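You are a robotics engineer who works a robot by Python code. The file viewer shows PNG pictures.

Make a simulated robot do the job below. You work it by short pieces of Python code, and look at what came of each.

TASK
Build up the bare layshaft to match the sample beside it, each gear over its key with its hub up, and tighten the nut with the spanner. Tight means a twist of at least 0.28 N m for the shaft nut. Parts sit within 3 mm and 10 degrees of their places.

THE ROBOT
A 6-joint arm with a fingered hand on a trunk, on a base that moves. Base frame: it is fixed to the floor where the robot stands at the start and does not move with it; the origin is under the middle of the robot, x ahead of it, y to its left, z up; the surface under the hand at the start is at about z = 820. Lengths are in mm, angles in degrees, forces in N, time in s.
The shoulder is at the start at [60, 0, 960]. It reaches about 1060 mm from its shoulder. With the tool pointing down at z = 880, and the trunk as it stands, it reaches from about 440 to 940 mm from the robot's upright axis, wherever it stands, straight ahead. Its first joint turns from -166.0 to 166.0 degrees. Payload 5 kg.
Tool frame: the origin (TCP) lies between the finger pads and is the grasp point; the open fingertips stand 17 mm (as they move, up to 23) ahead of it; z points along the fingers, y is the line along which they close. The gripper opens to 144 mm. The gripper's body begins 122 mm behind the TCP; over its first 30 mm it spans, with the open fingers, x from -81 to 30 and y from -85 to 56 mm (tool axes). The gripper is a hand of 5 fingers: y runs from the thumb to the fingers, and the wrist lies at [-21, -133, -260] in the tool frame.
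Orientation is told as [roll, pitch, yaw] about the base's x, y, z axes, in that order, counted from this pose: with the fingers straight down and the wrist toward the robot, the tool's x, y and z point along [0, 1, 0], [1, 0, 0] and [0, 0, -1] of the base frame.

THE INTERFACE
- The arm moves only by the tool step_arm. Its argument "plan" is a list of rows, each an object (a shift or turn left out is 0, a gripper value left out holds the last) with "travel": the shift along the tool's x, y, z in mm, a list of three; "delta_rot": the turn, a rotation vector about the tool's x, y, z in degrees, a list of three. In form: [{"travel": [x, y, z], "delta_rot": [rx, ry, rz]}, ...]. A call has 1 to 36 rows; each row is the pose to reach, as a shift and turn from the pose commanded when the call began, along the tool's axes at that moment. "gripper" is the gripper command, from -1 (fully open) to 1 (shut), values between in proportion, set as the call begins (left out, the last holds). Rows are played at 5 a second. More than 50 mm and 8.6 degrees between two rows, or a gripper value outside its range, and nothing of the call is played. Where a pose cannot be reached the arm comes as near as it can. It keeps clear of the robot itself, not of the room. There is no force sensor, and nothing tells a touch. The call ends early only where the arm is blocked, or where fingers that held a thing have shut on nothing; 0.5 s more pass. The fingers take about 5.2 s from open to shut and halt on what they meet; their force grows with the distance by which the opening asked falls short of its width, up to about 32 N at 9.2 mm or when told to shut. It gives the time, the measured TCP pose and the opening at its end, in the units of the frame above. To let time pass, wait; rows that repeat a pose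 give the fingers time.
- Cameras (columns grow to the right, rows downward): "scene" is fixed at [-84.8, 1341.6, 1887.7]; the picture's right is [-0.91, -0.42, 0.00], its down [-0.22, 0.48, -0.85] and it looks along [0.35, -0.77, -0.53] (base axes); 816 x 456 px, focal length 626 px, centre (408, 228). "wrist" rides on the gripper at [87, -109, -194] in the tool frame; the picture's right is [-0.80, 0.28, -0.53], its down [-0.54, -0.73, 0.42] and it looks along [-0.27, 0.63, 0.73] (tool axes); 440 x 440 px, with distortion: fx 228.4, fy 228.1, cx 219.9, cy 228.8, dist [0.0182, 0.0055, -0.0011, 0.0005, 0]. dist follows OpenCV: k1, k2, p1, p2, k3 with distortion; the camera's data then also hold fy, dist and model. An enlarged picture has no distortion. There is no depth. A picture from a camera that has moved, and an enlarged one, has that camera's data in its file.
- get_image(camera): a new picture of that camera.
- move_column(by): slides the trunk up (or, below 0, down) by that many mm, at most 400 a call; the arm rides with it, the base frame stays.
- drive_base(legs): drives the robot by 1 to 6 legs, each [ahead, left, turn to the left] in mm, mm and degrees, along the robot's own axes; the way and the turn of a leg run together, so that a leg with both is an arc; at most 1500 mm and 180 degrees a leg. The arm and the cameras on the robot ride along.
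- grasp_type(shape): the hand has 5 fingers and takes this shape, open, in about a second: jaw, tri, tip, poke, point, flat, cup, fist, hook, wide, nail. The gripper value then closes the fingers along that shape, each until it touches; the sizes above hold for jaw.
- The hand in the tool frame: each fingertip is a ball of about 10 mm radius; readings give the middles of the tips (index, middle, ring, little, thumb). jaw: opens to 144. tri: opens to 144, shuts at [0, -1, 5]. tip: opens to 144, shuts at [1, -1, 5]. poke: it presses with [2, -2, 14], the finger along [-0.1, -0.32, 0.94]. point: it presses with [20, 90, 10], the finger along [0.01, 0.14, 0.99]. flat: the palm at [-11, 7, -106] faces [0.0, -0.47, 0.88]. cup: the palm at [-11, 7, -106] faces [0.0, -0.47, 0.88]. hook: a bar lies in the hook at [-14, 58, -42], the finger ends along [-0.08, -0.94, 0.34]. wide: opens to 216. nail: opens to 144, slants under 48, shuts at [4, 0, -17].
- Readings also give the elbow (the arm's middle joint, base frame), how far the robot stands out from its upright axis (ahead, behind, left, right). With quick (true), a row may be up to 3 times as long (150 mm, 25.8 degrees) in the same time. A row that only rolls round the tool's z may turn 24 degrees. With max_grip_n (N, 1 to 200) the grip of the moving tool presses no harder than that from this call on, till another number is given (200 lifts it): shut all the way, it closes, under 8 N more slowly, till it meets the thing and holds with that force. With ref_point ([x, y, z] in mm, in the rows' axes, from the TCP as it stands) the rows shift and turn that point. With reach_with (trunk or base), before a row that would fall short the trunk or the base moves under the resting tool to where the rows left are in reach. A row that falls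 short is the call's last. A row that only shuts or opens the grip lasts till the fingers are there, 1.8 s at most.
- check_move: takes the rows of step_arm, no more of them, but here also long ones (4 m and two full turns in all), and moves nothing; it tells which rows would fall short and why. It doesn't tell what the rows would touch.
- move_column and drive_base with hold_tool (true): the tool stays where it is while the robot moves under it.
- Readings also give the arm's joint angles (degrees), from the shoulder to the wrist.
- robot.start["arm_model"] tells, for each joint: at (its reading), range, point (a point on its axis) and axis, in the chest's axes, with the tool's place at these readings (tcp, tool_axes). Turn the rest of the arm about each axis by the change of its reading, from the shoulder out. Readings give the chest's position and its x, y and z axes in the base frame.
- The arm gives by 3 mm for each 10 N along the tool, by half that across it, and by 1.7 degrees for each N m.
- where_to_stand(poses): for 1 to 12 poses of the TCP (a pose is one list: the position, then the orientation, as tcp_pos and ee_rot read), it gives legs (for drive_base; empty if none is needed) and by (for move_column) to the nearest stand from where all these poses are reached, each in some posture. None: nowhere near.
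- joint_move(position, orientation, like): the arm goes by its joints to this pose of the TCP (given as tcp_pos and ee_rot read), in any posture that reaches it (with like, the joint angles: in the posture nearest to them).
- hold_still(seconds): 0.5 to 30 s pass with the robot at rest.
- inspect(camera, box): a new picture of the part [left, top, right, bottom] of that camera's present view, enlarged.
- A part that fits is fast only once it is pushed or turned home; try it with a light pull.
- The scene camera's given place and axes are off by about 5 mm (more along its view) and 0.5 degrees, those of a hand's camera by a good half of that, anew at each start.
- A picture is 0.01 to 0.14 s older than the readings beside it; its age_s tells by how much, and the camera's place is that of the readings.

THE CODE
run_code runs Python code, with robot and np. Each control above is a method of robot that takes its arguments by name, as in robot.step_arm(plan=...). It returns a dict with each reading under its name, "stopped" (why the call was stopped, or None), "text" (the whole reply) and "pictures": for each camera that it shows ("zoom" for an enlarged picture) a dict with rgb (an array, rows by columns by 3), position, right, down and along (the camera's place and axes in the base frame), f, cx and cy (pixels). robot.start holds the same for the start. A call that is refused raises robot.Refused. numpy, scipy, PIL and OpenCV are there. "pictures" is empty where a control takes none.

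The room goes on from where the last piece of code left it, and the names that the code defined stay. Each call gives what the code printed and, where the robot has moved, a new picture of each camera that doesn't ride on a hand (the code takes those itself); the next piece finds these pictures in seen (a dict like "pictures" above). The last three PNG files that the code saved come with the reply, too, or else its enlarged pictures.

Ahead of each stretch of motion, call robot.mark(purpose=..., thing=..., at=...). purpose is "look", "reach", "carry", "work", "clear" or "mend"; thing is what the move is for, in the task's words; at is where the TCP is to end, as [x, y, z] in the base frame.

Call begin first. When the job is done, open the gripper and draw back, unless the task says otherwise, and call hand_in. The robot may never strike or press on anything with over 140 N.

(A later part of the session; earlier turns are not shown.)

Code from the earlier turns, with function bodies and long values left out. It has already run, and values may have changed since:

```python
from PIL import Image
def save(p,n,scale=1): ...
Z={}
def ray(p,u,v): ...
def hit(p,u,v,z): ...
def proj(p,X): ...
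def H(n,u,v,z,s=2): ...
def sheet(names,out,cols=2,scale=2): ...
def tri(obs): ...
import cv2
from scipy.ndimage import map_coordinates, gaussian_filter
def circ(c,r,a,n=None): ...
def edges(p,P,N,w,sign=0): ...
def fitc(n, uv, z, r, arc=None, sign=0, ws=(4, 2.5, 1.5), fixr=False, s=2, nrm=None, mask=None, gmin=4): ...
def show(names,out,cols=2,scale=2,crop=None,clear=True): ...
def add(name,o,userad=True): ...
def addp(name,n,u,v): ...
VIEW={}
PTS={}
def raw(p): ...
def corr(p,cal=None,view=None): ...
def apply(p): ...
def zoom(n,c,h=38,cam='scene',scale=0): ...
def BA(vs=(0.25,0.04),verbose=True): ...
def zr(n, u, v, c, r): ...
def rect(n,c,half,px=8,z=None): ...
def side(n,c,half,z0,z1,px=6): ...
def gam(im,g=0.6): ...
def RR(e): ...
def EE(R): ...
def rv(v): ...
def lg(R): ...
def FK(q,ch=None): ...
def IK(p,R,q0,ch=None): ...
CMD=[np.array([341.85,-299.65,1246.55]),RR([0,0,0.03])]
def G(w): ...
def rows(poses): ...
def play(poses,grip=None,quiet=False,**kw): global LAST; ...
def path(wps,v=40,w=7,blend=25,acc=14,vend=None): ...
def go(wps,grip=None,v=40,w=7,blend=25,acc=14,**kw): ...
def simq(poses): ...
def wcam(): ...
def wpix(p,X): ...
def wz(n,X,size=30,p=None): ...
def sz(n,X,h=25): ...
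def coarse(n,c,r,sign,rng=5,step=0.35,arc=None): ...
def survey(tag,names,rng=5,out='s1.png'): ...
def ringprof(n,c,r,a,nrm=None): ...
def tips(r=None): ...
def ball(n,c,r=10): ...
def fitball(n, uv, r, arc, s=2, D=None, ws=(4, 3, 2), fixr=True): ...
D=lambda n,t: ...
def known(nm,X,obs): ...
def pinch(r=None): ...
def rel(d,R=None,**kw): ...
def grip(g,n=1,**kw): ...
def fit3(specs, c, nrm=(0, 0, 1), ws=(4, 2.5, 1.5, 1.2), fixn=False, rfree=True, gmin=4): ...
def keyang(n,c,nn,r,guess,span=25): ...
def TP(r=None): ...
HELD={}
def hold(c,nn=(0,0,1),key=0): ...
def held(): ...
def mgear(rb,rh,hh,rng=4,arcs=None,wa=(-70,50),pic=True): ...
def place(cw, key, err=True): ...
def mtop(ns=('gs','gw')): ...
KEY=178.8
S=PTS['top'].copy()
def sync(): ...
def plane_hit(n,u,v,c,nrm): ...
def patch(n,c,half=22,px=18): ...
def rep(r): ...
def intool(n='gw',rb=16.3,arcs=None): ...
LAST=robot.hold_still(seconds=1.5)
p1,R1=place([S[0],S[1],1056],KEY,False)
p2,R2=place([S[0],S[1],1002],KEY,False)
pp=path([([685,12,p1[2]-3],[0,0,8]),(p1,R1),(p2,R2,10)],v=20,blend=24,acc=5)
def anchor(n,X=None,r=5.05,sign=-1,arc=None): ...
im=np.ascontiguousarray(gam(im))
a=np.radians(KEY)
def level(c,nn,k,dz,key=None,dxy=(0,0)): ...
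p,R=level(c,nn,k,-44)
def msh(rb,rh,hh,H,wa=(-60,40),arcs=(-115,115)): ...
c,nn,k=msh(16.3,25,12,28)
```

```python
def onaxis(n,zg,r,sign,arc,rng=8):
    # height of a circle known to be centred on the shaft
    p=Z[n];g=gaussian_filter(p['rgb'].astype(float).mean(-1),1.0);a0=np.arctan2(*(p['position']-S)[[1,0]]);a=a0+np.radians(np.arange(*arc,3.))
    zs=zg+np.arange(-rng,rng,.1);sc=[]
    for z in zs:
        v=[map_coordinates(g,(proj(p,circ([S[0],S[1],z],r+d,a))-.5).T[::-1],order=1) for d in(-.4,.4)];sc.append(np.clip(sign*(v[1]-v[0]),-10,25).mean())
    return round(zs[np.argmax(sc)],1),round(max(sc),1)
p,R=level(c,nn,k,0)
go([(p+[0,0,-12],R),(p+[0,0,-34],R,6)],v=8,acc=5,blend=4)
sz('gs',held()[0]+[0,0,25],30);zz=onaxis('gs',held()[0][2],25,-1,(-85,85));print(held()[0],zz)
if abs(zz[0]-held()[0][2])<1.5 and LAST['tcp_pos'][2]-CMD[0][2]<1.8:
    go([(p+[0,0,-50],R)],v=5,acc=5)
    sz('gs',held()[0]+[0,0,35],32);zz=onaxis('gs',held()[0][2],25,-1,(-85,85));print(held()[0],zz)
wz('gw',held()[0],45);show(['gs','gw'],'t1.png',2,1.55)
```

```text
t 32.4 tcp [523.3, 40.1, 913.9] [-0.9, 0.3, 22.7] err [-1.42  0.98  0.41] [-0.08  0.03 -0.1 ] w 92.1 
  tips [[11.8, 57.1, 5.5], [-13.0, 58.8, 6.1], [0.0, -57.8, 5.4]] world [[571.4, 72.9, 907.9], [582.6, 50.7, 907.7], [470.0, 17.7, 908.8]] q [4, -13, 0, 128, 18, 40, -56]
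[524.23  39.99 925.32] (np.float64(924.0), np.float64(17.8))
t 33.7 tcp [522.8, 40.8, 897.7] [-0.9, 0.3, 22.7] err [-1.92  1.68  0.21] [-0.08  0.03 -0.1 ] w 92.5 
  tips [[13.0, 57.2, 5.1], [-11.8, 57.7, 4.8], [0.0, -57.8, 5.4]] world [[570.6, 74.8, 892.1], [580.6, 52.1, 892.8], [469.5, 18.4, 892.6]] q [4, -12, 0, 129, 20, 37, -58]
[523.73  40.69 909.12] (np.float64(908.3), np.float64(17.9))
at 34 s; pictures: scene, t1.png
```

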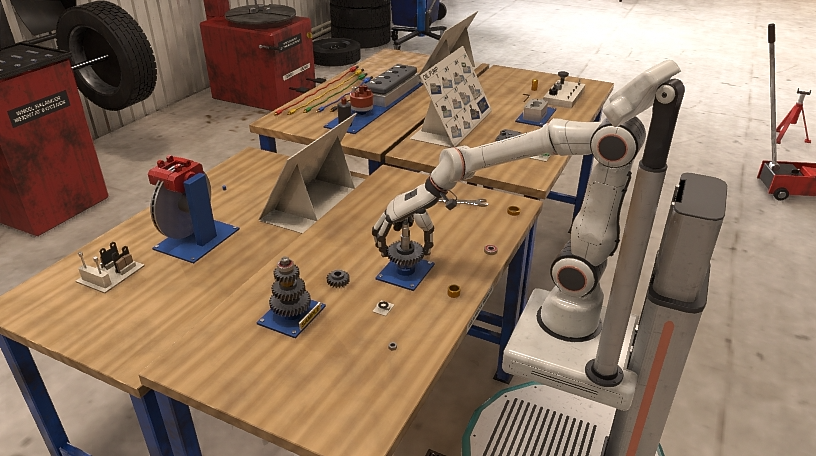

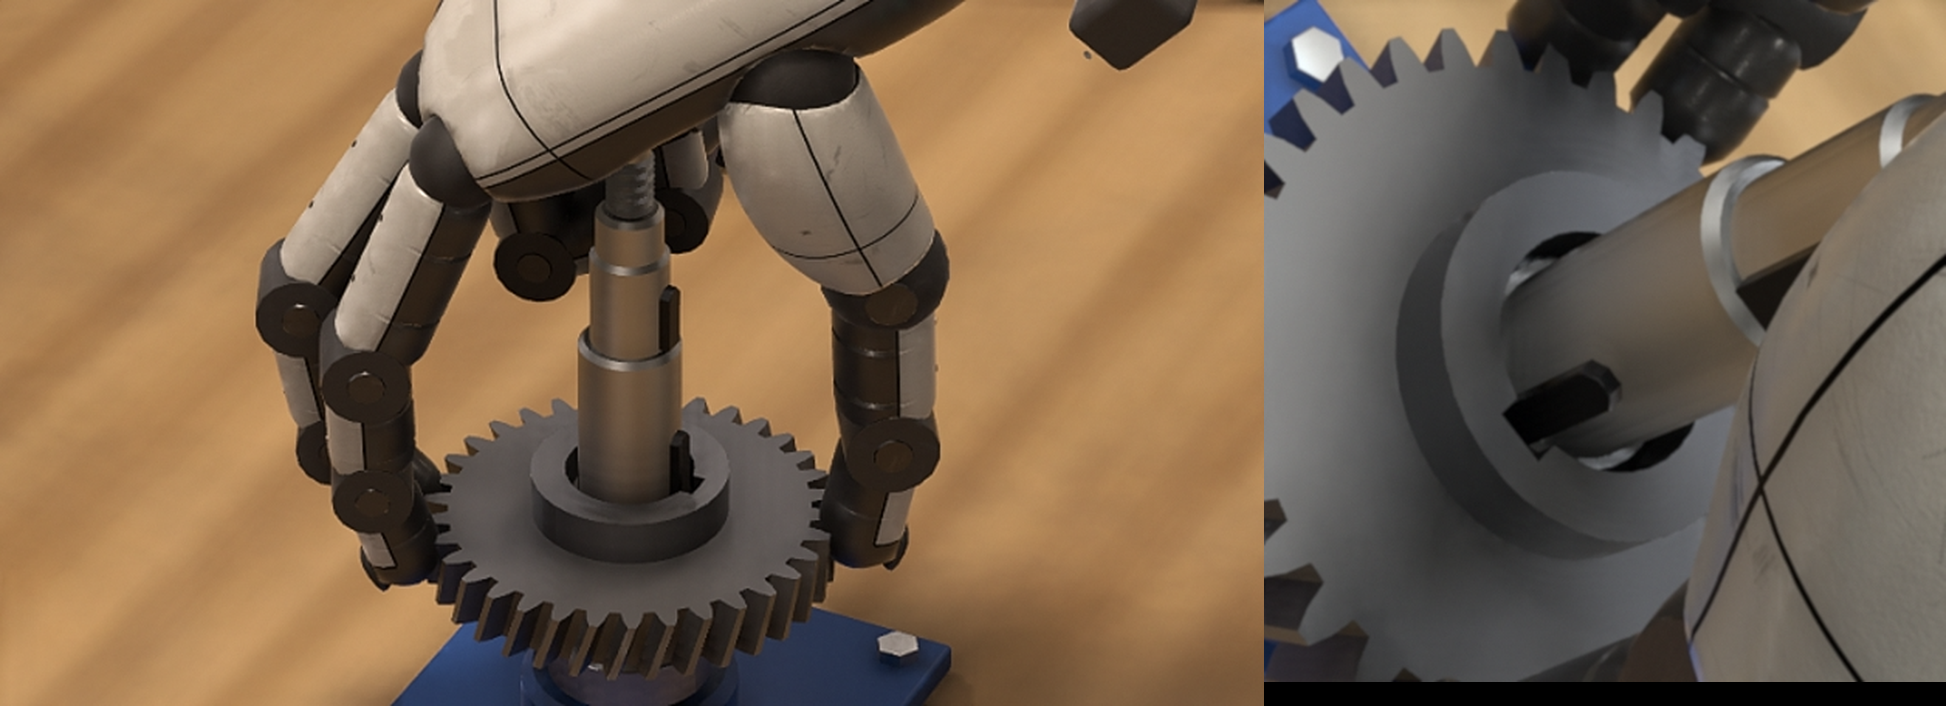

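```python
def G(w): return float(np.clip(1-2*w/144.,-1,1))
robot.mark(purpose='clear',thing='large gear',at=[523,40,1035])
grip(G(106),2)
sz('gs',[S[0],S[1],900],30);print(onaxis('gs',893,25,-1,(-85,85),18));show(['gs'],'t1.png',1,1.5)
```

```text
t 35.2 tcp [522.8, 40.9, 897.6] [-0.9, 0.2, 22.6] err [-1.92  1.78  0.11] [-0.05 -0.06 -0.2 ] w 107.7 
  tips [[13.3, 62.8, 6.3], [-11.8, 62.5, 4.6], [-0.2, -64.3, 5.1]] world [[575.7, 77.2, 890.9], [585.0, 54.0, 893.0], [463.5, 15.9, 892.7]] q [4, -12, 0, 129, 20, 37, -58]
(np.float64(888.0), np.float64(15.1))
at 35 s; pictures: scene, t1.png
```

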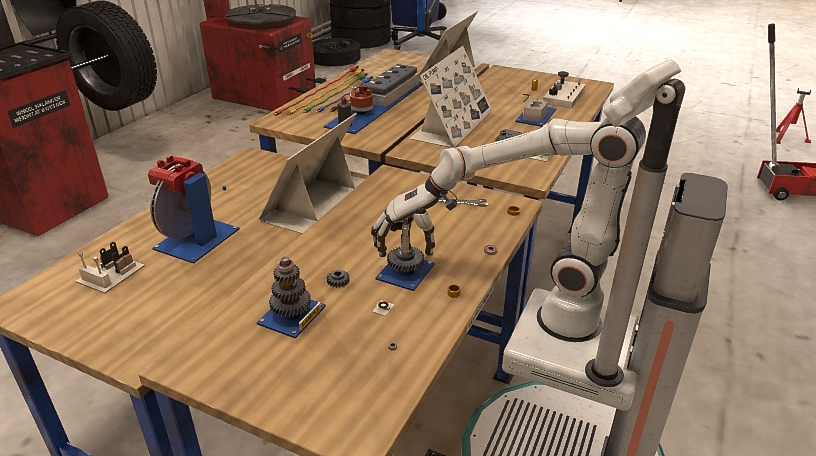

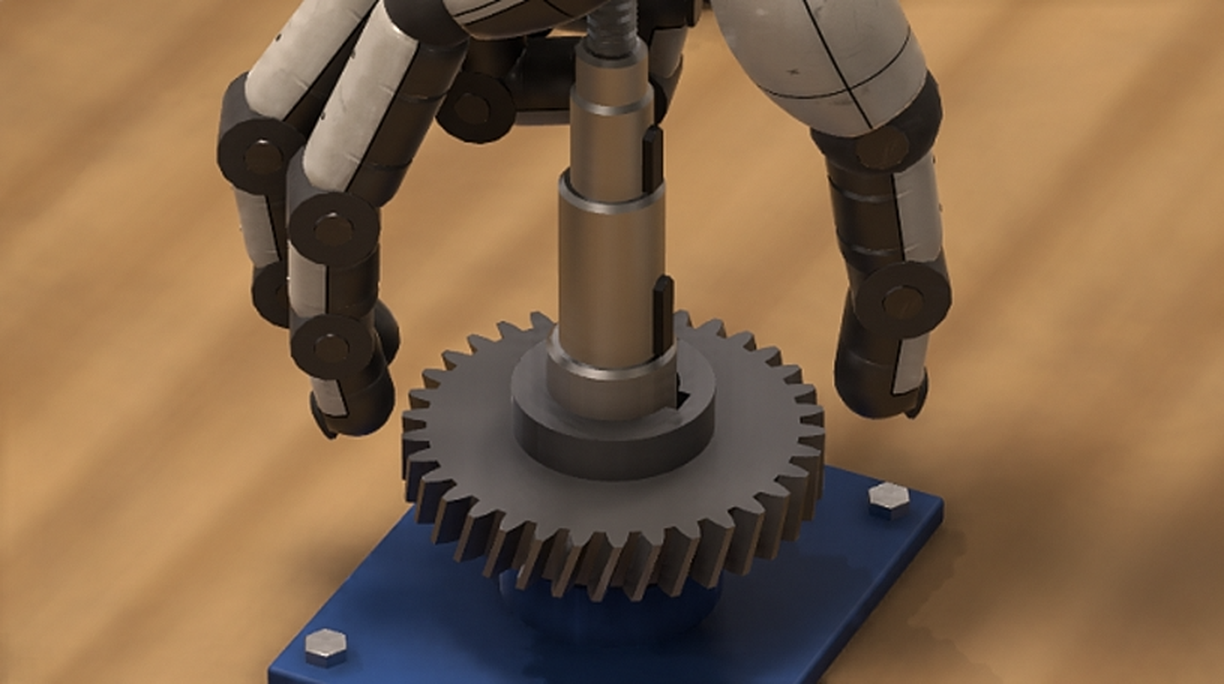

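```python
SP1=PTS['sp1'].copy()
robot.mark(purpose='reach',thing='short spacer',at=[343,-410,836])
pp=path([([525,39,1052],[0,0,20]),([400,-290,990],[0,0,0],45),([SP1[0]+1,SP1[1],900],[0,0,-5],35),([SP1[0]+1,SP1[1],858],[0,0,-5],18)],v=35,blend=30);simq(pp)
print(np.array([p for p,R in pp])[3:8])
play(pp,G(54))
def tipw():
    p,R=TP();ii=[0,1,4] if LAST['shape']=='tri' else [0,4];return np.array(LAST['fingertips'])[ii]@R.T+p
def look(c,r,sign=1,arc=None,size=45,warc='same'):
    sz('ls',c+[0,0,10],18);wz('lw',c+[0,0,8],size);out=[]
    for n in('ls','lw'):
        a=arc if (n=='ls' or warc=='same') else warc
        o=fitc(n,coarse(n,c,r,sign,5,arc=a),0,r,sign=sign,arc=a);print(n,o['c'],round(o['r'],2),round(o['inl'],2));out.append(o)
        for t in tipw(): ball(n,t,9.8)
    show(['ls','lw'],'t1.png',2,1.3);return out
o=look(SP1,16.3)
```

```text
rows 23 end q [  70.    7.    0.  116.   30.   58. -109.] margin 19 max step 6.8
[[ 524.89   39.05  990.58]
 [ 524.91   38.93 1024.06]
 [ 521.74   30.45 1047.12]
 [ 508.46   -4.52 1043.8 ]
 [ 493.36  -44.29 1036.3 ]]
t 40.8 tcp [343.9, -409.1, 858.3] [-0.3, 0.1, -4.9] err [-0.34  0.54  0.3 ] [-0.29  0.13  0.1 ] w 53.2 
  tips [[13.7, 37.5, 5.5], [-11.7, 37.3, 5.0], [0.1, -38.1, 3.1]] world [[382.4, -398.7, 852.7], [380.1, -424.0, 853.3], [305.9, -405.8, 855.3]] q [70, 6, 0, 116, 30, 58, -109]
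ls [ 343.27 -409.6   834.31] 16.28 0.99
lw [ 343.89 -410.49  834.31] 16.21 0.93
at 41 s; pictures: scene, t1.png
```

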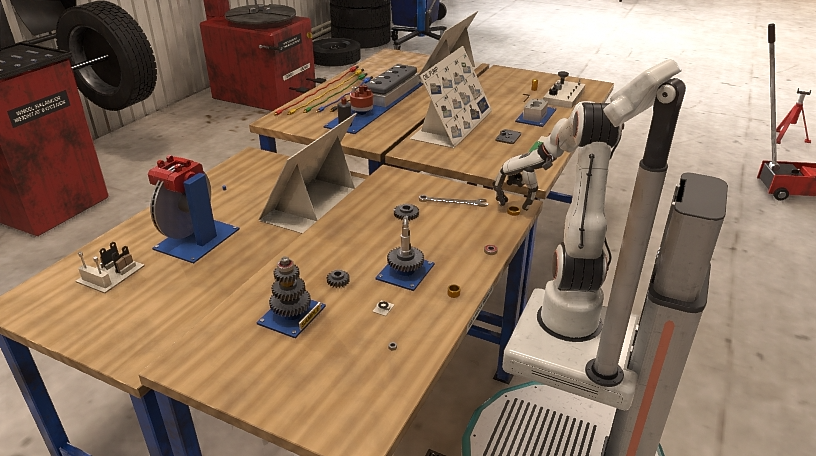

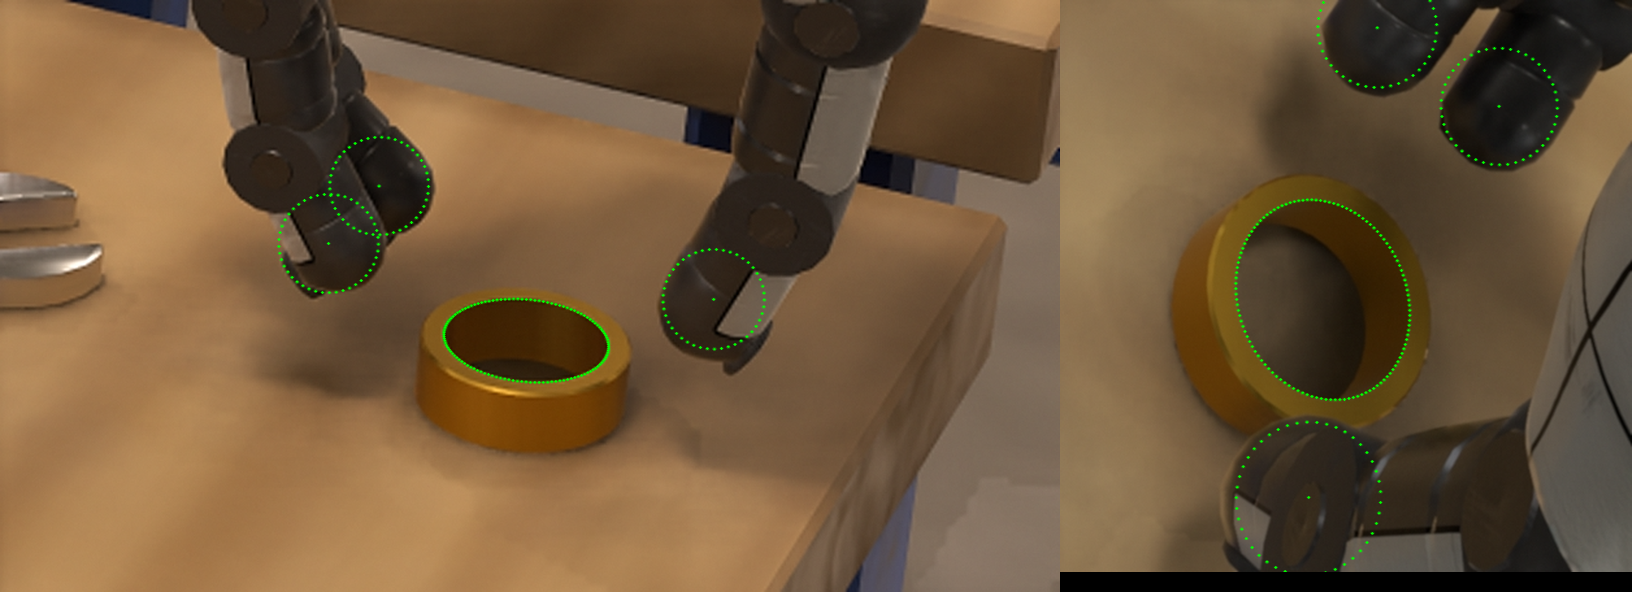

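```python
def down(d,**kw):
    d=np.array(d,float);return go([(CMD[0]+d*[1,1,.45],CMD[1]),(CMD[0]+d,CMD[1])],v=9,blend=6,**kw)
down([-1.8,-1.7,-22.7])
grip(1.0,3,max_grip_n=12)
hold([343.5,-410,834.3],key=0)
robot.mark(purpose='carry',thing='short spacer',at=[524,39,904])
rel([0,0,25],v=10,acc=6)
def mring(rb,ro,H,sign=1,arcs=None,warcs='same',size=None,pic=True,rng=5,outer=True):
    c,nn,k=held();sz('gs',c,18);wz('gw',c,size or ro+16);wa=arcs if warcs=='same' else warcs
    os_=[fitc(n,coarse(n,c,rb,sign,rng,arc=a),0,rb,sign=sign,arc=a,nrm=nn) for n,a in(('gs',arcs),('gw',wa))]
    c,e=tri([(o['n'],*o['uv']*2) for o in os_]);print('tri',c,e,'exp',held()[0],[round(o['inl'],2) for o in os_])
    o,d=ray(Z['gs'],*os_[0]['uv']);c=o+d*((c-o)@d)
    p=Z['gw'];o,d=ray(p,*os_[1]['uv']);p['position']=p['position']+(c-o)-d*((c-o)@d)
    Z['gs']['draw']=[];Z['gw']['draw']=[]
    c,nn=fit3([('gs',0,rb,sign,arcs),('gw',0,rb,sign,wa)],c,nn,ws=(3,2,1.5,1.2))
    if pic: show(['gs','gw'],'t1.png',2,1.3)
    return c,nn,k
c,nn,k=mring(16.25,21,14)
```

```text
t 41.9 tcp [342.3, -411.5, 836.7] [-0.3, 0.0, -4.9] err [-0.14 -0.16  1.4 ] [-0.3   0.03  0.1 ] w 53.4 
  tips [[13.2, 35.6, 6.5], [-11.7, 37.3, 5.0], [0.1, -38.1, 3.1]] world [[378.9, -401.4, 830.1], [378.5, -426.4, 831.8], [304.3, -408.2, 833.6]] q [71, 8, 0, 118, 32, 56, -112]
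t 44.0 tcp [342.3, -411.7, 836.9] [-0.4, -0.1, -4.7] err [-0.14 -0.36  1.6 ] [-0.41 -0.07  0.3 ] w 32.5 
  tips [[13.7, 24.9, 6.0], [-11.4, 26.3, 6.0], [-0.1, -30.1, 3.9]] world [[368.2, -400.1, 830.8], [367.6, -425.3, 831.0], [312.3, -409.4, 832.9]] q [71, 8, 0, 118, 33, 56, -112]
t 45.3 tcp [342.4, -411.2, 860.8] [-0.5, 0.1, -4.9] err [-0.04  0.14  0.5 ] [-0.49  0.14  0.1 ] w 31.4 
  tips [[13.7, 24.9, 6.0], [-13.2, 25.0, 4.2], [-0.5, -28.5, 3.6]] world [[368.4, -399.7, 854.6], [366.2, -426.5, 856.7], [314.0, -409.3, 857.3]] q [70, 6, 0, 116, 30, 59, -109]
tri [ 342.19 -409.02  857.59] [0.08, 0.08] exp [ 343.6  -409.51  858.19] [np.float64(0.54), np.float64(0.43)]
centre [ 342.28 -409.01  857.58] lean x,y deg [-0.21  0.78] dr [0.11 0.05] inl [0.63, 0.49]
at 45 s; pictures: scene, t1.png
```

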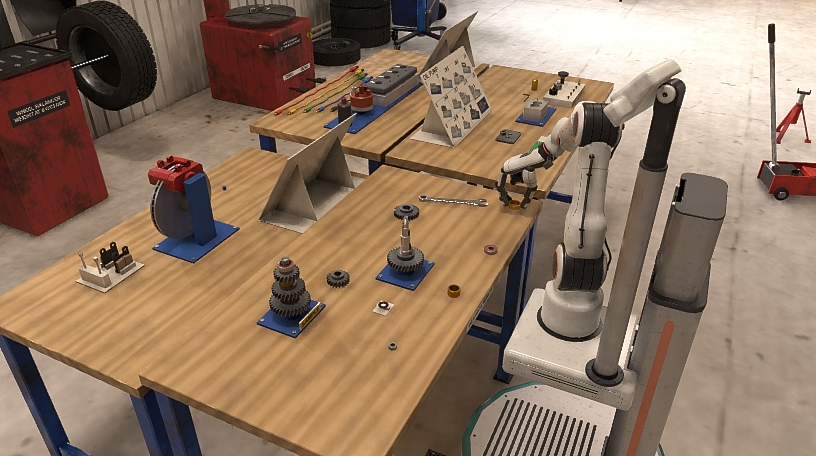

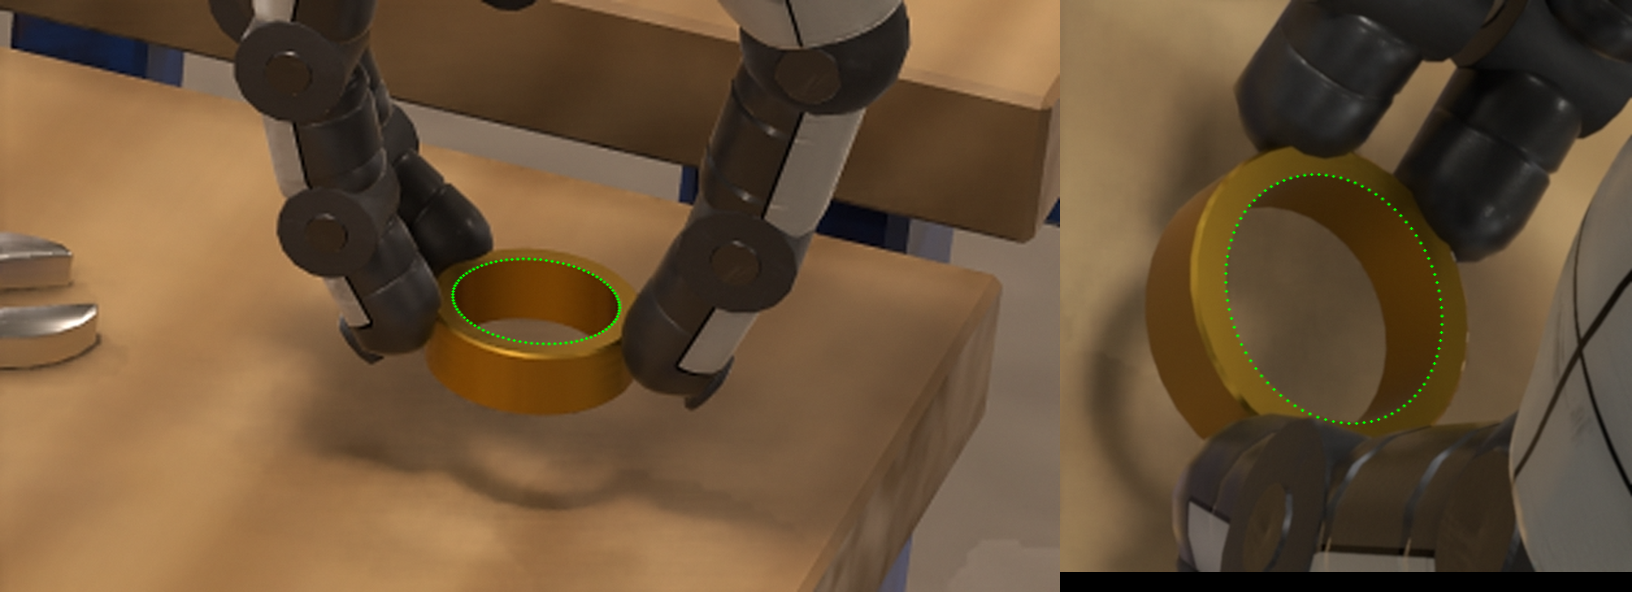

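```python
hold(c,nn,0)
p1,R1=place([S[0],S[1],1044],25,False);p2,R2=place([S[0],S[1],985],25,False)
pp=path([([352,-385,960],[0,0,-2]),([480,-70,p1[2]],[0,0,15]),(p1,R1),(p2,R2,12)],v=28,blend=24,acc=7);simq(pp)
print(np.array([p+R@HELD['c'] for p,R in pp])[-9:])
play(pp)
wz('aw',PTS['top'],16);anchor('aw')
c,nn,k=mring(16.25,21,14,arcs=(-140,140),pic=False);print('off',c-S);show(['gs','gw','aw'],'t1.png',3,1.15)
```

```text
rows 30 end q [  5. -15.   0. 119.   8.  51. -50.] margin 28 max step 4.4
[[ 514.24   14.2  1043.99]
 [ 520.43   28.7  1042.81]
 [ 523.59   36.11 1037.87]
 [ 524.72   38.75 1028.95]
 [ 524.94   39.25 1017.72]
 [ 524.95   39.27 1005.95]
 [ 524.95   39.27  995.08]
 [ 524.95   39.27  988.02]
 [ 524.95   39.27  985.  ]]
t 52.2 tcp [525.6, 37.9, 988.8] [0.1, 0.1, 20.0] err [-0.41  0.59  0.62] [-0.05 -0.31 -0.1 ] w 32.6 
  tips [[13.7, 24.9, 6.0], [-11.7, 25.2, 5.3], [0.7, -29.7, 4.0]] world [[544.3, 59.3, 982.8], [553.3, 35.5, 983.4], [497.4, 28.4, 984.9]] q [5, -16, 0, 120, 8, 51, -49]
anchor [1.55 0.87 0.97] r 5.01 inl 0.93
tri [523.29  45.35 989.81] [1.18, 1.18] exp [524.56  39.87 985.61] [np.float64(0.74), np.float64(0.09)]
centre [522.39  45.29 989.1 ] lean x,y deg [-0.02  0.56] dr [-0.06 -0.28] inl [0.84, 0.05]
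off [ -2.56   6.01 -14.35]
at 52 s; pictures: scene, t1.png
```

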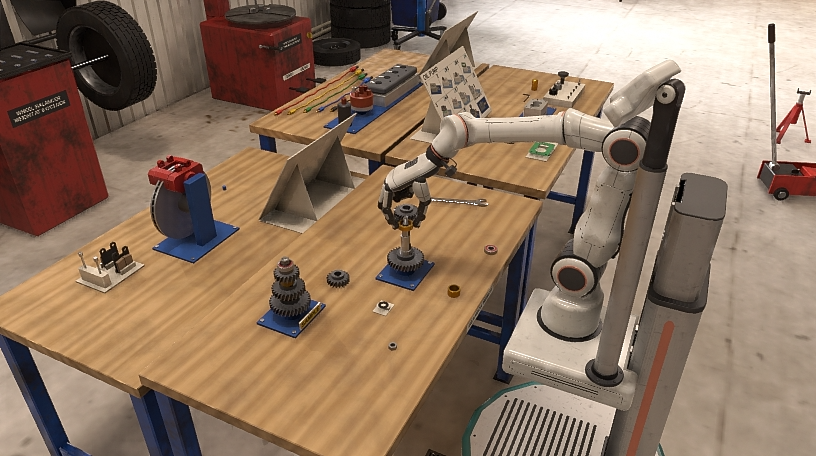

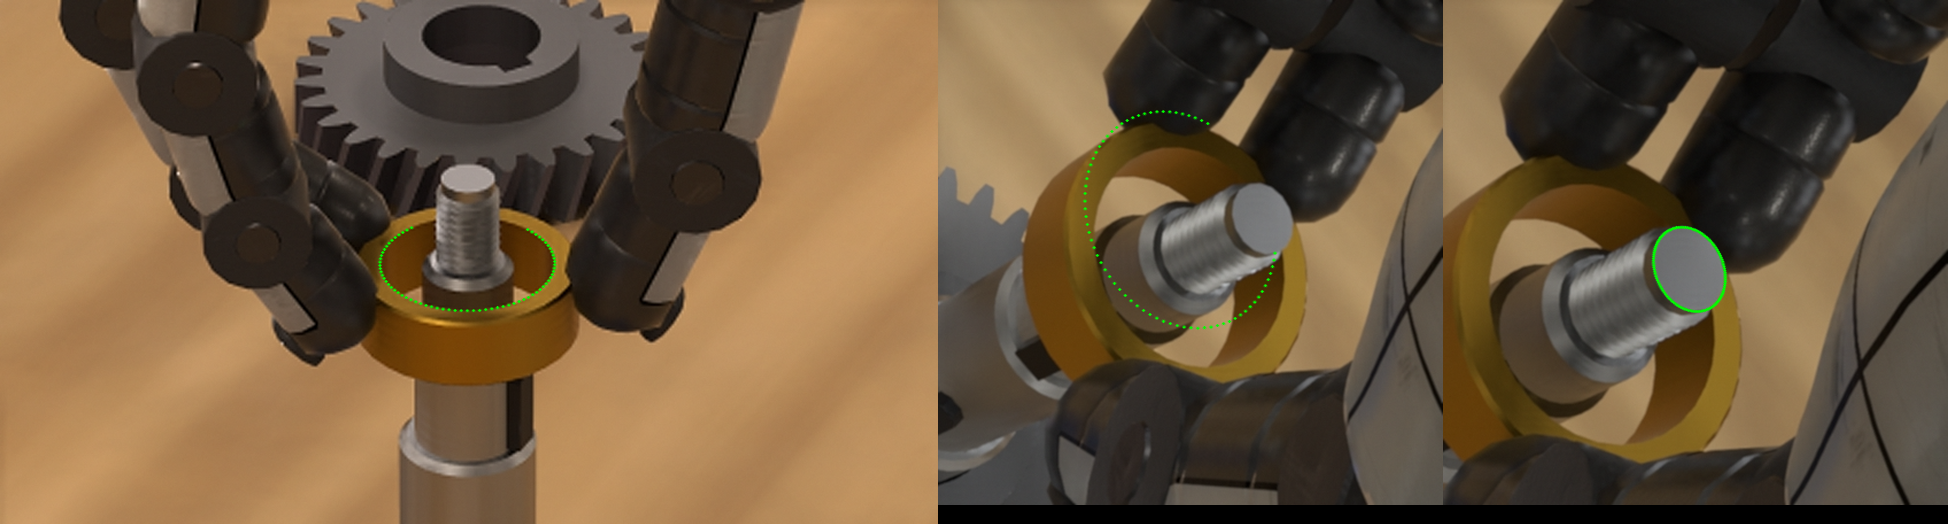

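```python
def coarse(n,c,r,sign,rng=5,step=0.35,arc=None):
    p=Z[n];g=gaussian_filter(p['rgb'].astype(float),(1.2,1.2,0))
    a0=np.arctan2(*(p['position']-c)[[1,0]]);arc=arc or (-180,180)
    arcs=arc if isinstance(arc,list) else [arc]
    a=a0+np.radians(np.concatenate([np.arange(lo,hi,6.) for lo,hi in arcs]))
    d=np.arange(-rng,rng+.01,step);D=np.stack(np.meshgrid(d,d,[0]),-1).reshape(-1,1,3)
    def samp(rr):
        uv=proj(p,circ(c,rr,a)[None]+D);return np.stack([map_coordinates(g[...,k],[uv[...,1]-.5,uv[...,0]-.5],order=1,mode='nearest') for k in range(3)],-1)
    e=samp(r+.4)-samp(r-.4); e=np.clip(sign*e.mean(-1) if sign else np.linalg.norm(e,axis=-1),-10,20)
    return c+D[e.sum(1).argmax(),0]
c,nn,k=mring(16.25,21,14,sign=0,arcs=(-140,140),pic=False,rng=2.8);print('off',c-S);show(['gs','gw'],'t1.png',3,1.5)
```

```text
tri [525.16  39.35 984.92] [0.06, 0.06] exp [524.56  39.87 985.61] [np.float64(0.85), np.float64(0.88)]
centre [525.18  39.37 985.  ] lean x,y deg [0.03 0.39] dr [0.03 0.12] inl [0.92, 0.88]
off [  0.23   0.1  -18.45]
at 52 s; pictures: t1.png
```

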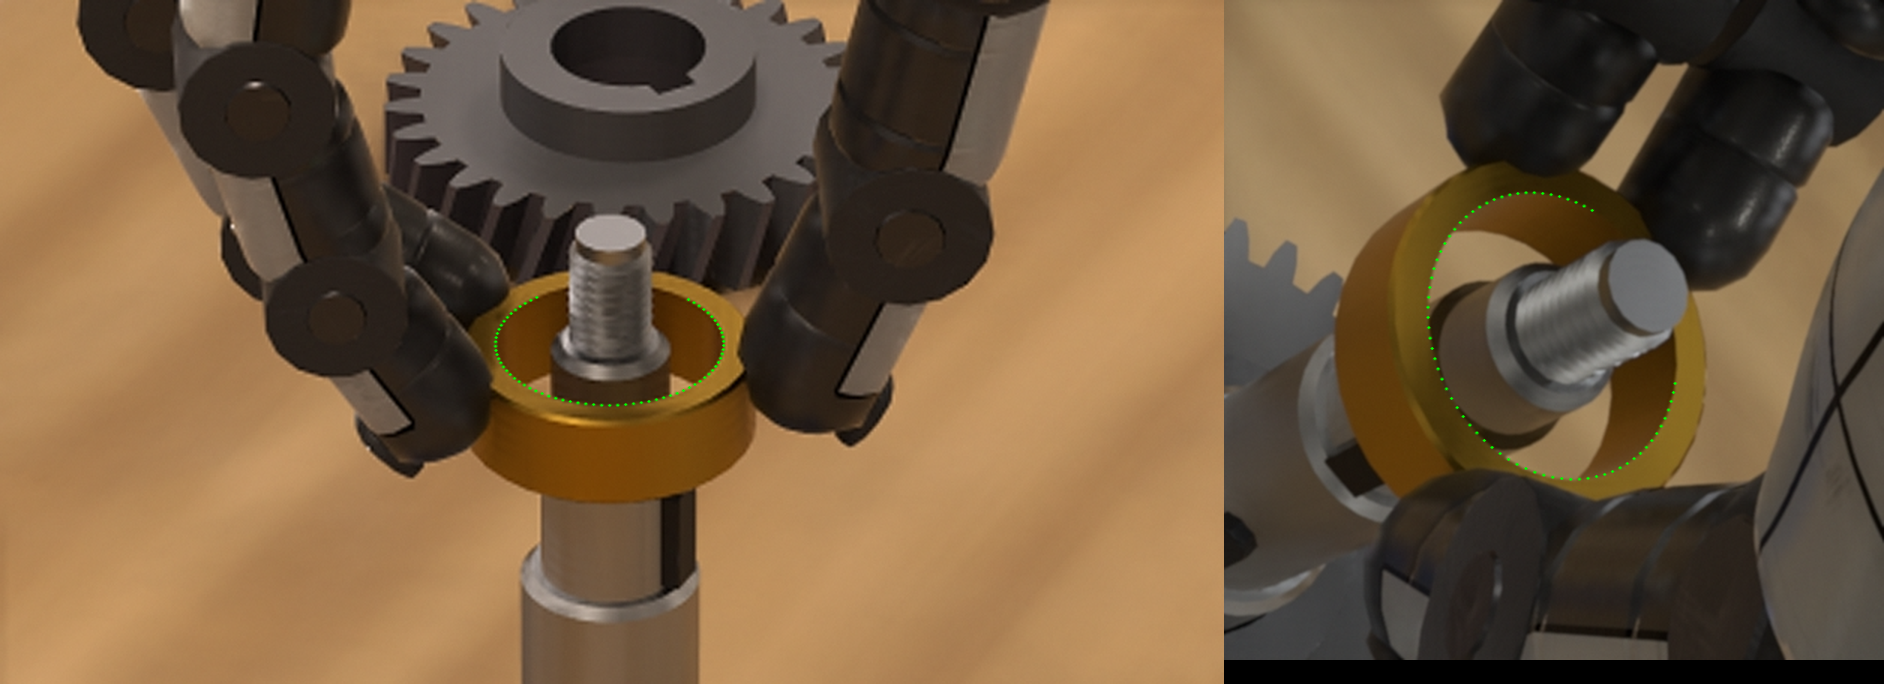

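```python
print([[onaxis(n,z,r,-1,(-50,40),3) for n in('shaft','w_shaft')] for z,r in[(900,16),(946,13),(972,10),(984,8.5)]])
p,R=level(c,nn,k,0,key=k);z0=c[2]
go([(p+[-1.1,0,-25],R),(p+[-1.1,0,934-z0],R),(p+[-.4,0,920-z0],R)],v=11,acc=5,blend=4)
wz('aw',[S[0],S[1],946],22);anchor('aw',np.array([S[0],S[1],onaxis('shaft',946,13,-1,(-50,40),3)[0]]),13,-1,(-75,75))
c,nn,k=mring(16.25,21,14,sign=0,arcs=(-115,115),pic=False,rng=2.5);print('off',c-S);show(['gs','gw','aw'],'t1.png',3,1.15)
```

```text
[[(np.float64(899.7), np.float64(21.2)), (np.float64(899.6), np.float64(15.3))], [(np.float64(945.9), np.float64(21.1)), (np.float64(945.6), np.float64(14.9))], [(np.float64(972.0), np.float64(20.8)), (np.float64(971.7), np.float64(16.8))], [(np.float64(984.2), np.float64(21.9)), (np.float64(983.7), np.float64(17.7))]]
t 54.4 tcp [524.8, 38.4, 923.6] [0.5, 0.2, 20.1] err [-0.58  1.22  0.43] [-0.1  -0.04 -0.  ] w 32.6 
  tips [[13.7, 24.9, 6.0], [-11.7, 25.2, 5.3], [0.7, -29.7, 4.0]] world [[543.4, 59.9, 917.6], [552.5, 36.1, 918.1], [496.6, 28.9, 919.7]] q [5, -13, 0, 127, 16, 41, -53]
anchor [ 0.74 -0.07  0.61] r 12.96 inl 0.98
tri [523.77  39.31 920.05] [0.12, 0.12] exp [524.36  39.89 919.81] [np.float64(0.99), np.float64(0.92)]
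centre [523.86  39.3  920.09] lean x,y deg [ 0.37 -0.06] dr [0.02 0.04] inl [0.97, 0.96]
off [ -1.09   0.03 -83.36]
at 54 s; pictures: scene, t1.png
```

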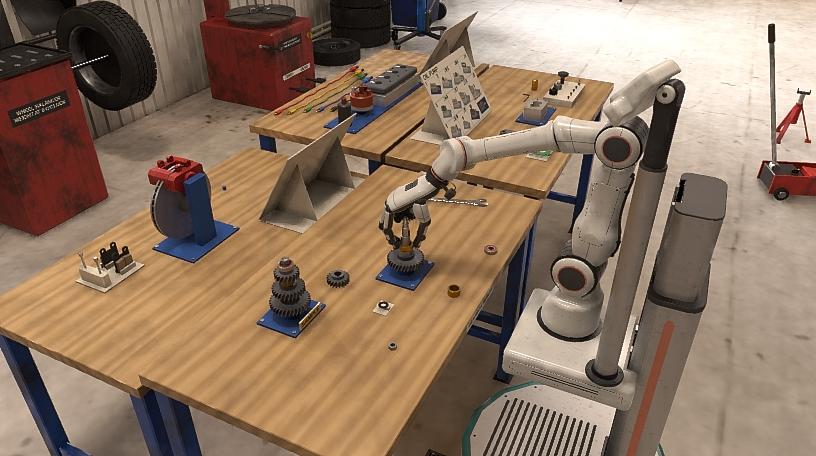

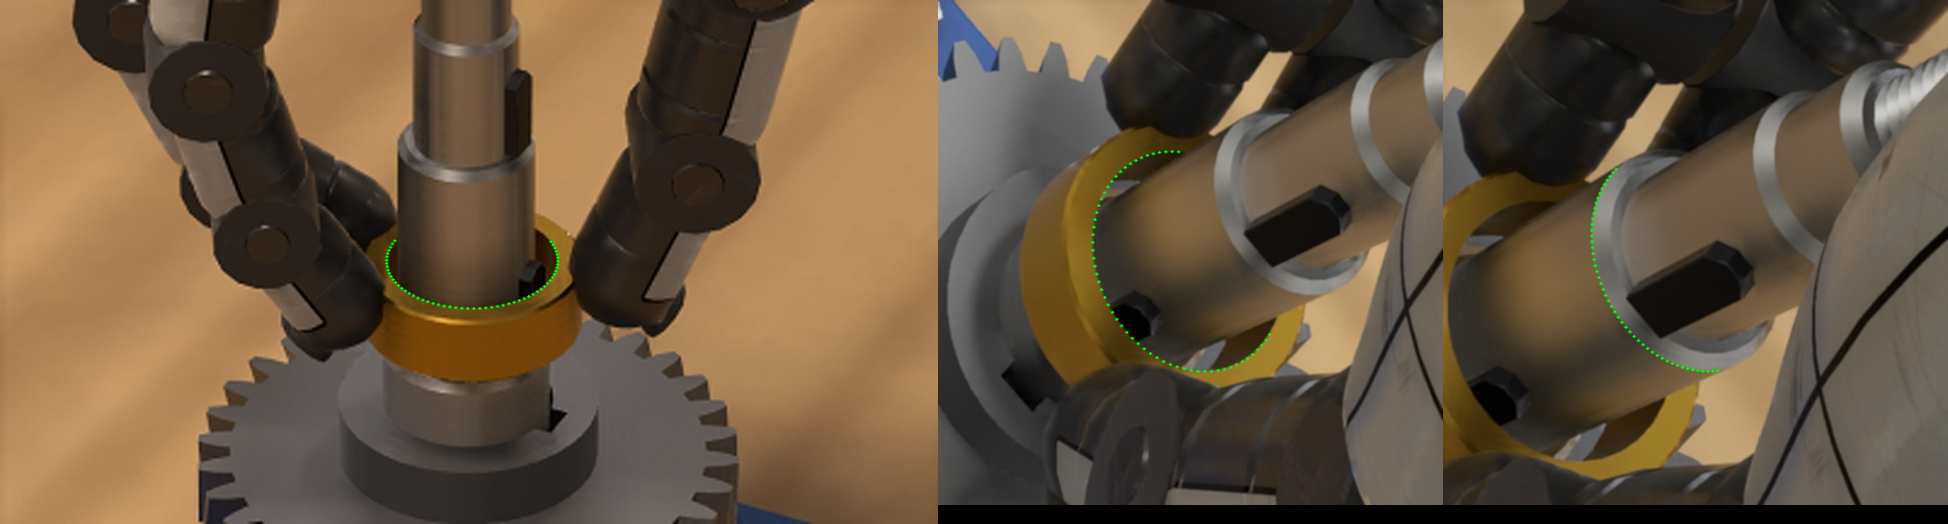

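```python
p=CMD[0].copy();R=CMD[1].copy()
go([(p+[1.2,0,-3],R),(p+[1.3,0,-18],R)],v=5,acc=5,blend=2)
sz('gs',[S[0],S[1],905],20);zz=onaxis('gs',903,16.3,1,(-100,100),5);print(zz,onaxis('gs',889,21,-1,(-50,50),5))
show(['gs'],'t1.png',1,1.5)
```

```text
t 55.7 tcp [525.9, 37.4, 904.8] [0.6, 0.2, 20.1] err [-0.78  0.22 -0.37] [-0.   -0.01 -0.  ] w 32.8 
  tips [[13.7, 24.9, 6.0], [-11.7, 25.2, 5.3], [0.7, -29.7, 4.0]] world [[544.5, 58.9, 898.9], [553.5, 35.1, 899.3], [497.7, 27.9, 900.9]] q [5, -12, 0, 128, 19, 38, -55]
(np.float64(903.7), np.float64(9.8)) (np.float64(889.5), np.float64(11.2))
at 56 s; pictures: scene, t1.png
```

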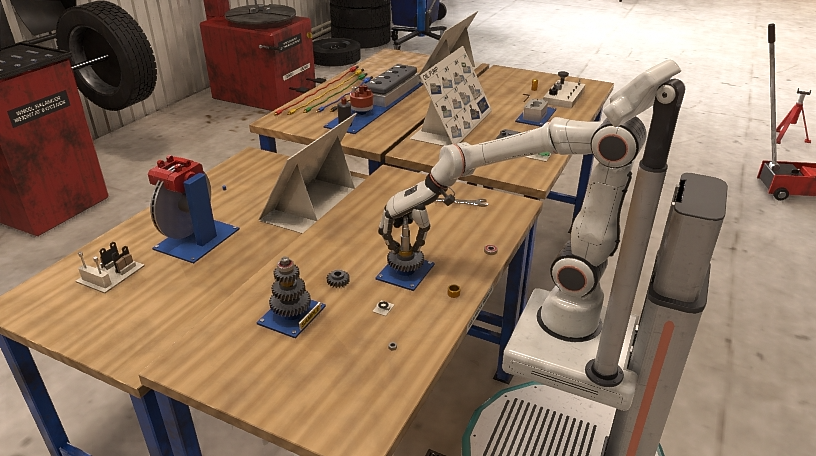

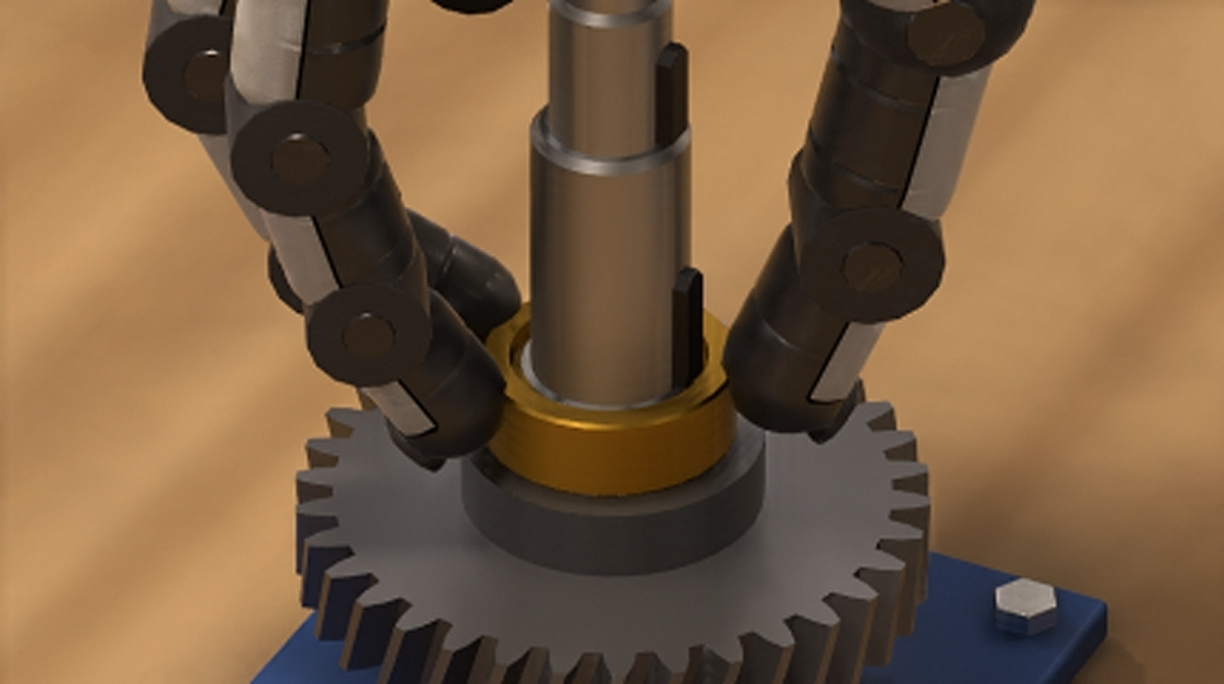

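```python
MID=PTS['mid'].copy()
robot.mark(purpose='clear',thing='short spacer',at=[526,38,905])
grip(G(54),1,quiet=True)
robot.mark(purpose='reach',thing='middle gear',at=[657,-249,836])
pp=path([([525,39,1052],[0,0,18]),([640,-210,985],[0,0,-8],42),([MID[0]-1,MID[1],905],[0,0,-12],32),([MID[0]-1,MID[1],860],[0,0,-12],18)],v=35,blend=30);simq(pp)
play(pp,G(90))
sz('gs',[S[0],S[1],905],20);print(onaxis('gs',903,16.3,1,(-100,100),5),onaxis('gs',888,25,-1,(-80,80),5));show(['gs'],'t2.png',1,1.3)
o=look(MID,13.25,size=70);print(keyang('lw',o[1]['c'],None,13.25,144,10))
```

```text
rows 19 end q [ 28.  17.   0. 102.  14.  31. -40.] margin 19 max step 5.2
t 61.7 tcp [658.0, -250.1, 861.2] [0.1, 0.0, -11.6] err [ 1.31 -0.82  1.2 ] [ 0.1  -0.02  0.4 ] w 91.3 
  tips [[11.6, 55.0, 6.1], [-11.6, 54.6, 6.3], [0.2, -56.1, 4.5]] world [[714.2, -249.8, 855.1], [709.2, -272.4, 854.9], [603.1, -238.6, 856.7]] q [28, 18, 0, 101, 14, 31, -41]
(np.float64(903.7), np.float64(12.0)) (np.float64(888.1), np.float64(18.9))
ls [ 657.9  -249.29  846.4 ] 13.3 0.92
lw [ 656.56 -248.2   846.4 ] 13.13 0.92
(np.float64(146.0), np.float64(7.3))
at 62 s; pictures: scene, t2.png, t1.png
```

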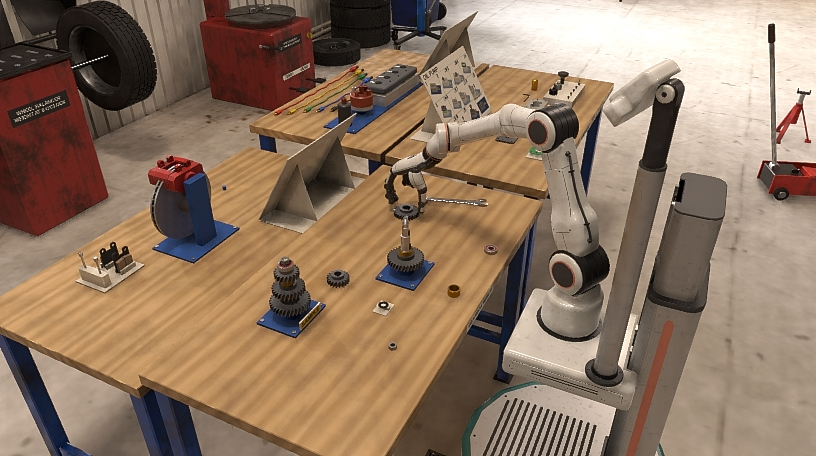

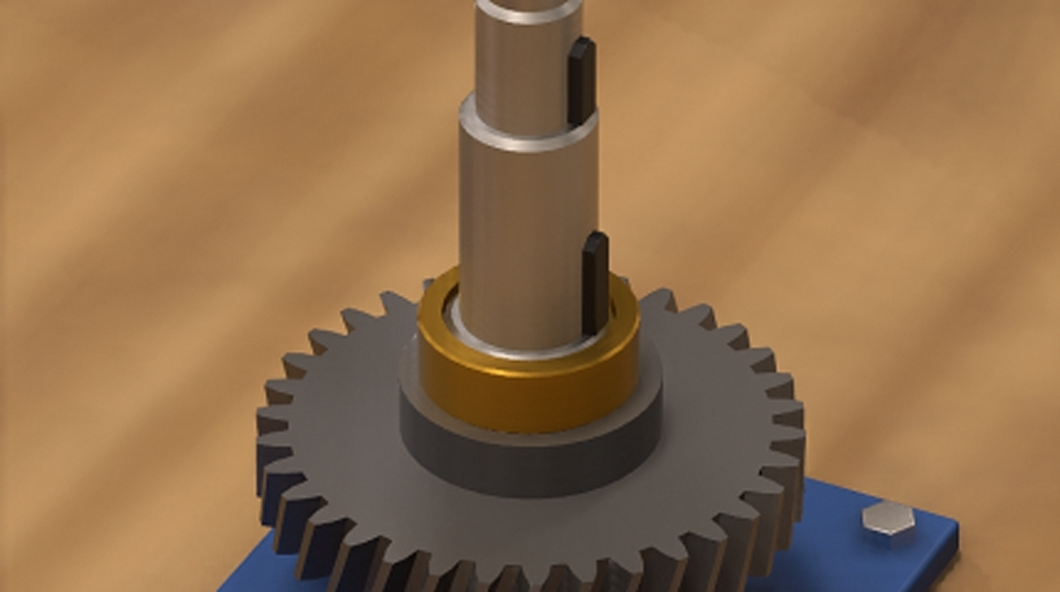

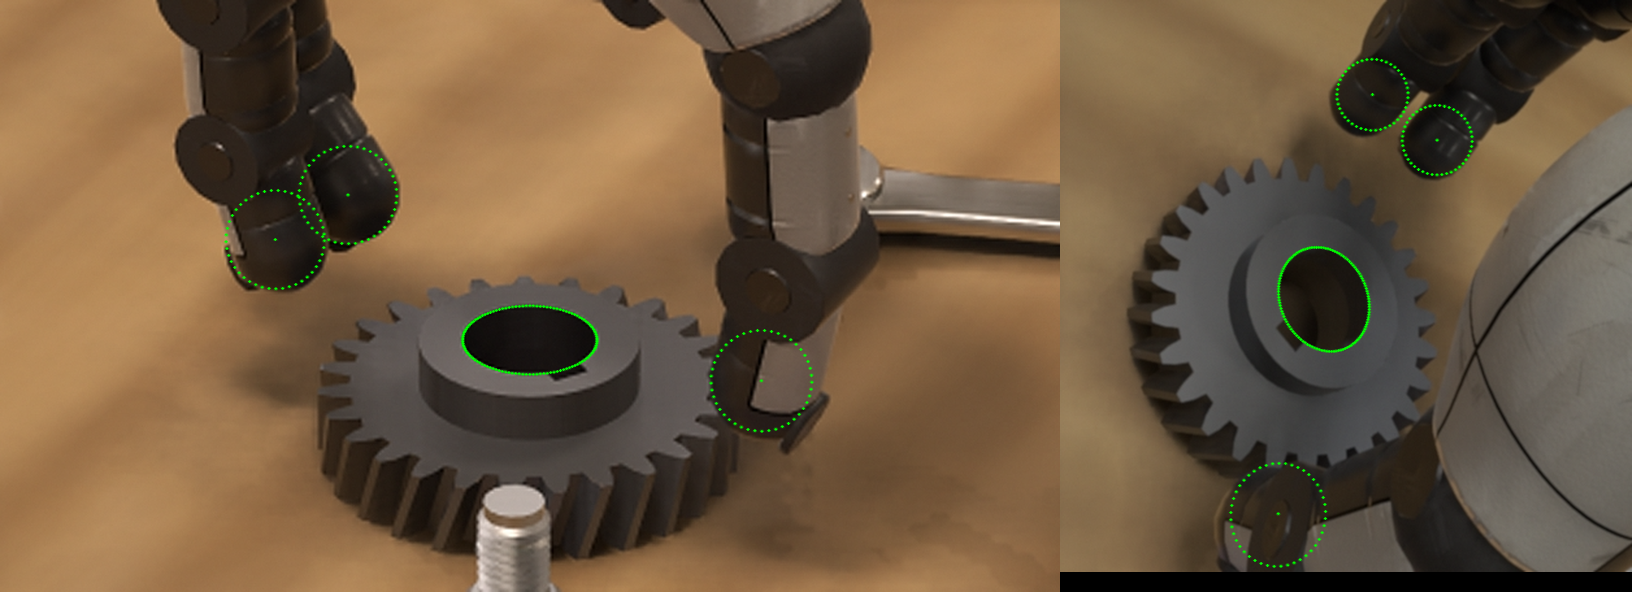

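```python
down([-1.3,0.9,-25.2])
grip(1.0,4,max_grip_n=200)
hold([657.6,-249.2,846.4],key=145.3)
robot.mark(purpose='carry',thing='middle gear',at=[524,39,918])
rel([0,0,20],v=8,acc=5)
def mgear(rb,rh,hh,rng=4,arcs=None,wa=(-60,40),pic=True):
    c,nn,k=held();sz('gs',c,22);wz('gw',c,rh+16)
    os_=[fitc(n,coarse(n,c,rb,1,rng,arc=arcs),0,rb,sign=1,arc=arcs,nrm=nn) for n in('gs','gw')]
    c,e=tri([(o['n'],*o['uv']*2) for o in os_]);print('tri',c,e,'exp',held()[0])
    o,d=ray(Z['gs'],*os_[0]['uv']);c=o+d*((c-o)@d)
    p=Z['gw'];o,d=ray(p,*os_[1]['uv']);p['position']=p['position']+(c-o)-d*((c-o)@d)
    Z['gs']['draw']=[];Z['gw']['draw']=[]
    c,nn=fit3([('gs',0,rb,1,arcs),('gw',0,rb,1,arcs),('gs',0,rh,-1,(-85,85)),('gw',0,rh,-1,wa),('gs',-hh,rh,1,(-70,70)),('gw',-hh,rh,1,(wa[0]+10,wa[1]))],c,nn,rfree=False)
    ks=[keyang(n,c,nn,rb,k,10) for n in('gs','gw')];print('keyway',np.array(ks).tolist())
    if pic: show(['gs','gw'],'t1.png',2,1.3)
    return c,nn,ks[1][0]
c,nn,k=mgear(13.28,22,10,5)
```

```text
t 62.9 tcp [657.6, -249.2, 836.0] [0.0, -0.3, -11.7] err [ 2.21 -0.82  1.2 ] [-0.06 -0.29  0.3 ] w 91.0 
  tips [[11.6, 55.0, 6.1], [-12.0, 55.8, 5.5], [0.2, -56.1, 4.5]] world [[713.8, -249.0, 830.2], [709.8, -272.3, 830.8], [602.7, -237.6, 831.2]] q [28, 19, 0, 103, 18, 27, -43]
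t 65.0 tcp [655.8, -248.9, 837.5] [0.1, -0.1, -11.8] err [ 0.41 -0.52  2.7 ] [ 0.08 -0.12  0.2 ] w 70.7 
  tips [[12.5, 47.5, 5.5], [-11.7, 48.4, 4.7], [0.2, -46.9, 4.1]] world [[704.9, -246.4, 832.1], [700.8, -270.2, 832.9], [609.9, -239.1, 833.3]] q [28, 19, 0, 103, 18, 28, -42]
t 66.8 tcp [654.7, -247.1, 855.2] [0.1, 0.0, -11.7] err [-0.69  1.28  0.4 ] [ 0.1  -0.02  0.3 ] w 70.0 
  tips [[12.5, 47.5, 5.5], [-11.7, 48.4, 4.7], [0.2, -46.9, 4.1]] world [[703.7, -244.5, 849.7], [699.7, -268.4, 850.5], [608.8, -237.4, 851.1]] q [28, 17, 0, 102, 15, 30, -41]
tri [ 655.16 -246.12  865.56] [0.13, 0.13] exp [ 656.52 -247.4   864.1 ]
centre [ 655.04 -246.16  865.5 ] lean x,y deg [-0.24 -0.11] dr [-0.   -0.23 -0.   -0.39 -0.01 -0.54] inl [0.92, 0.9, 0.94, 1.0, 1.0, 1.0]
keyway [[145.9, 7.5], [146.0, 7.3]]
at 67 s; pictures: scene, t1.png
```

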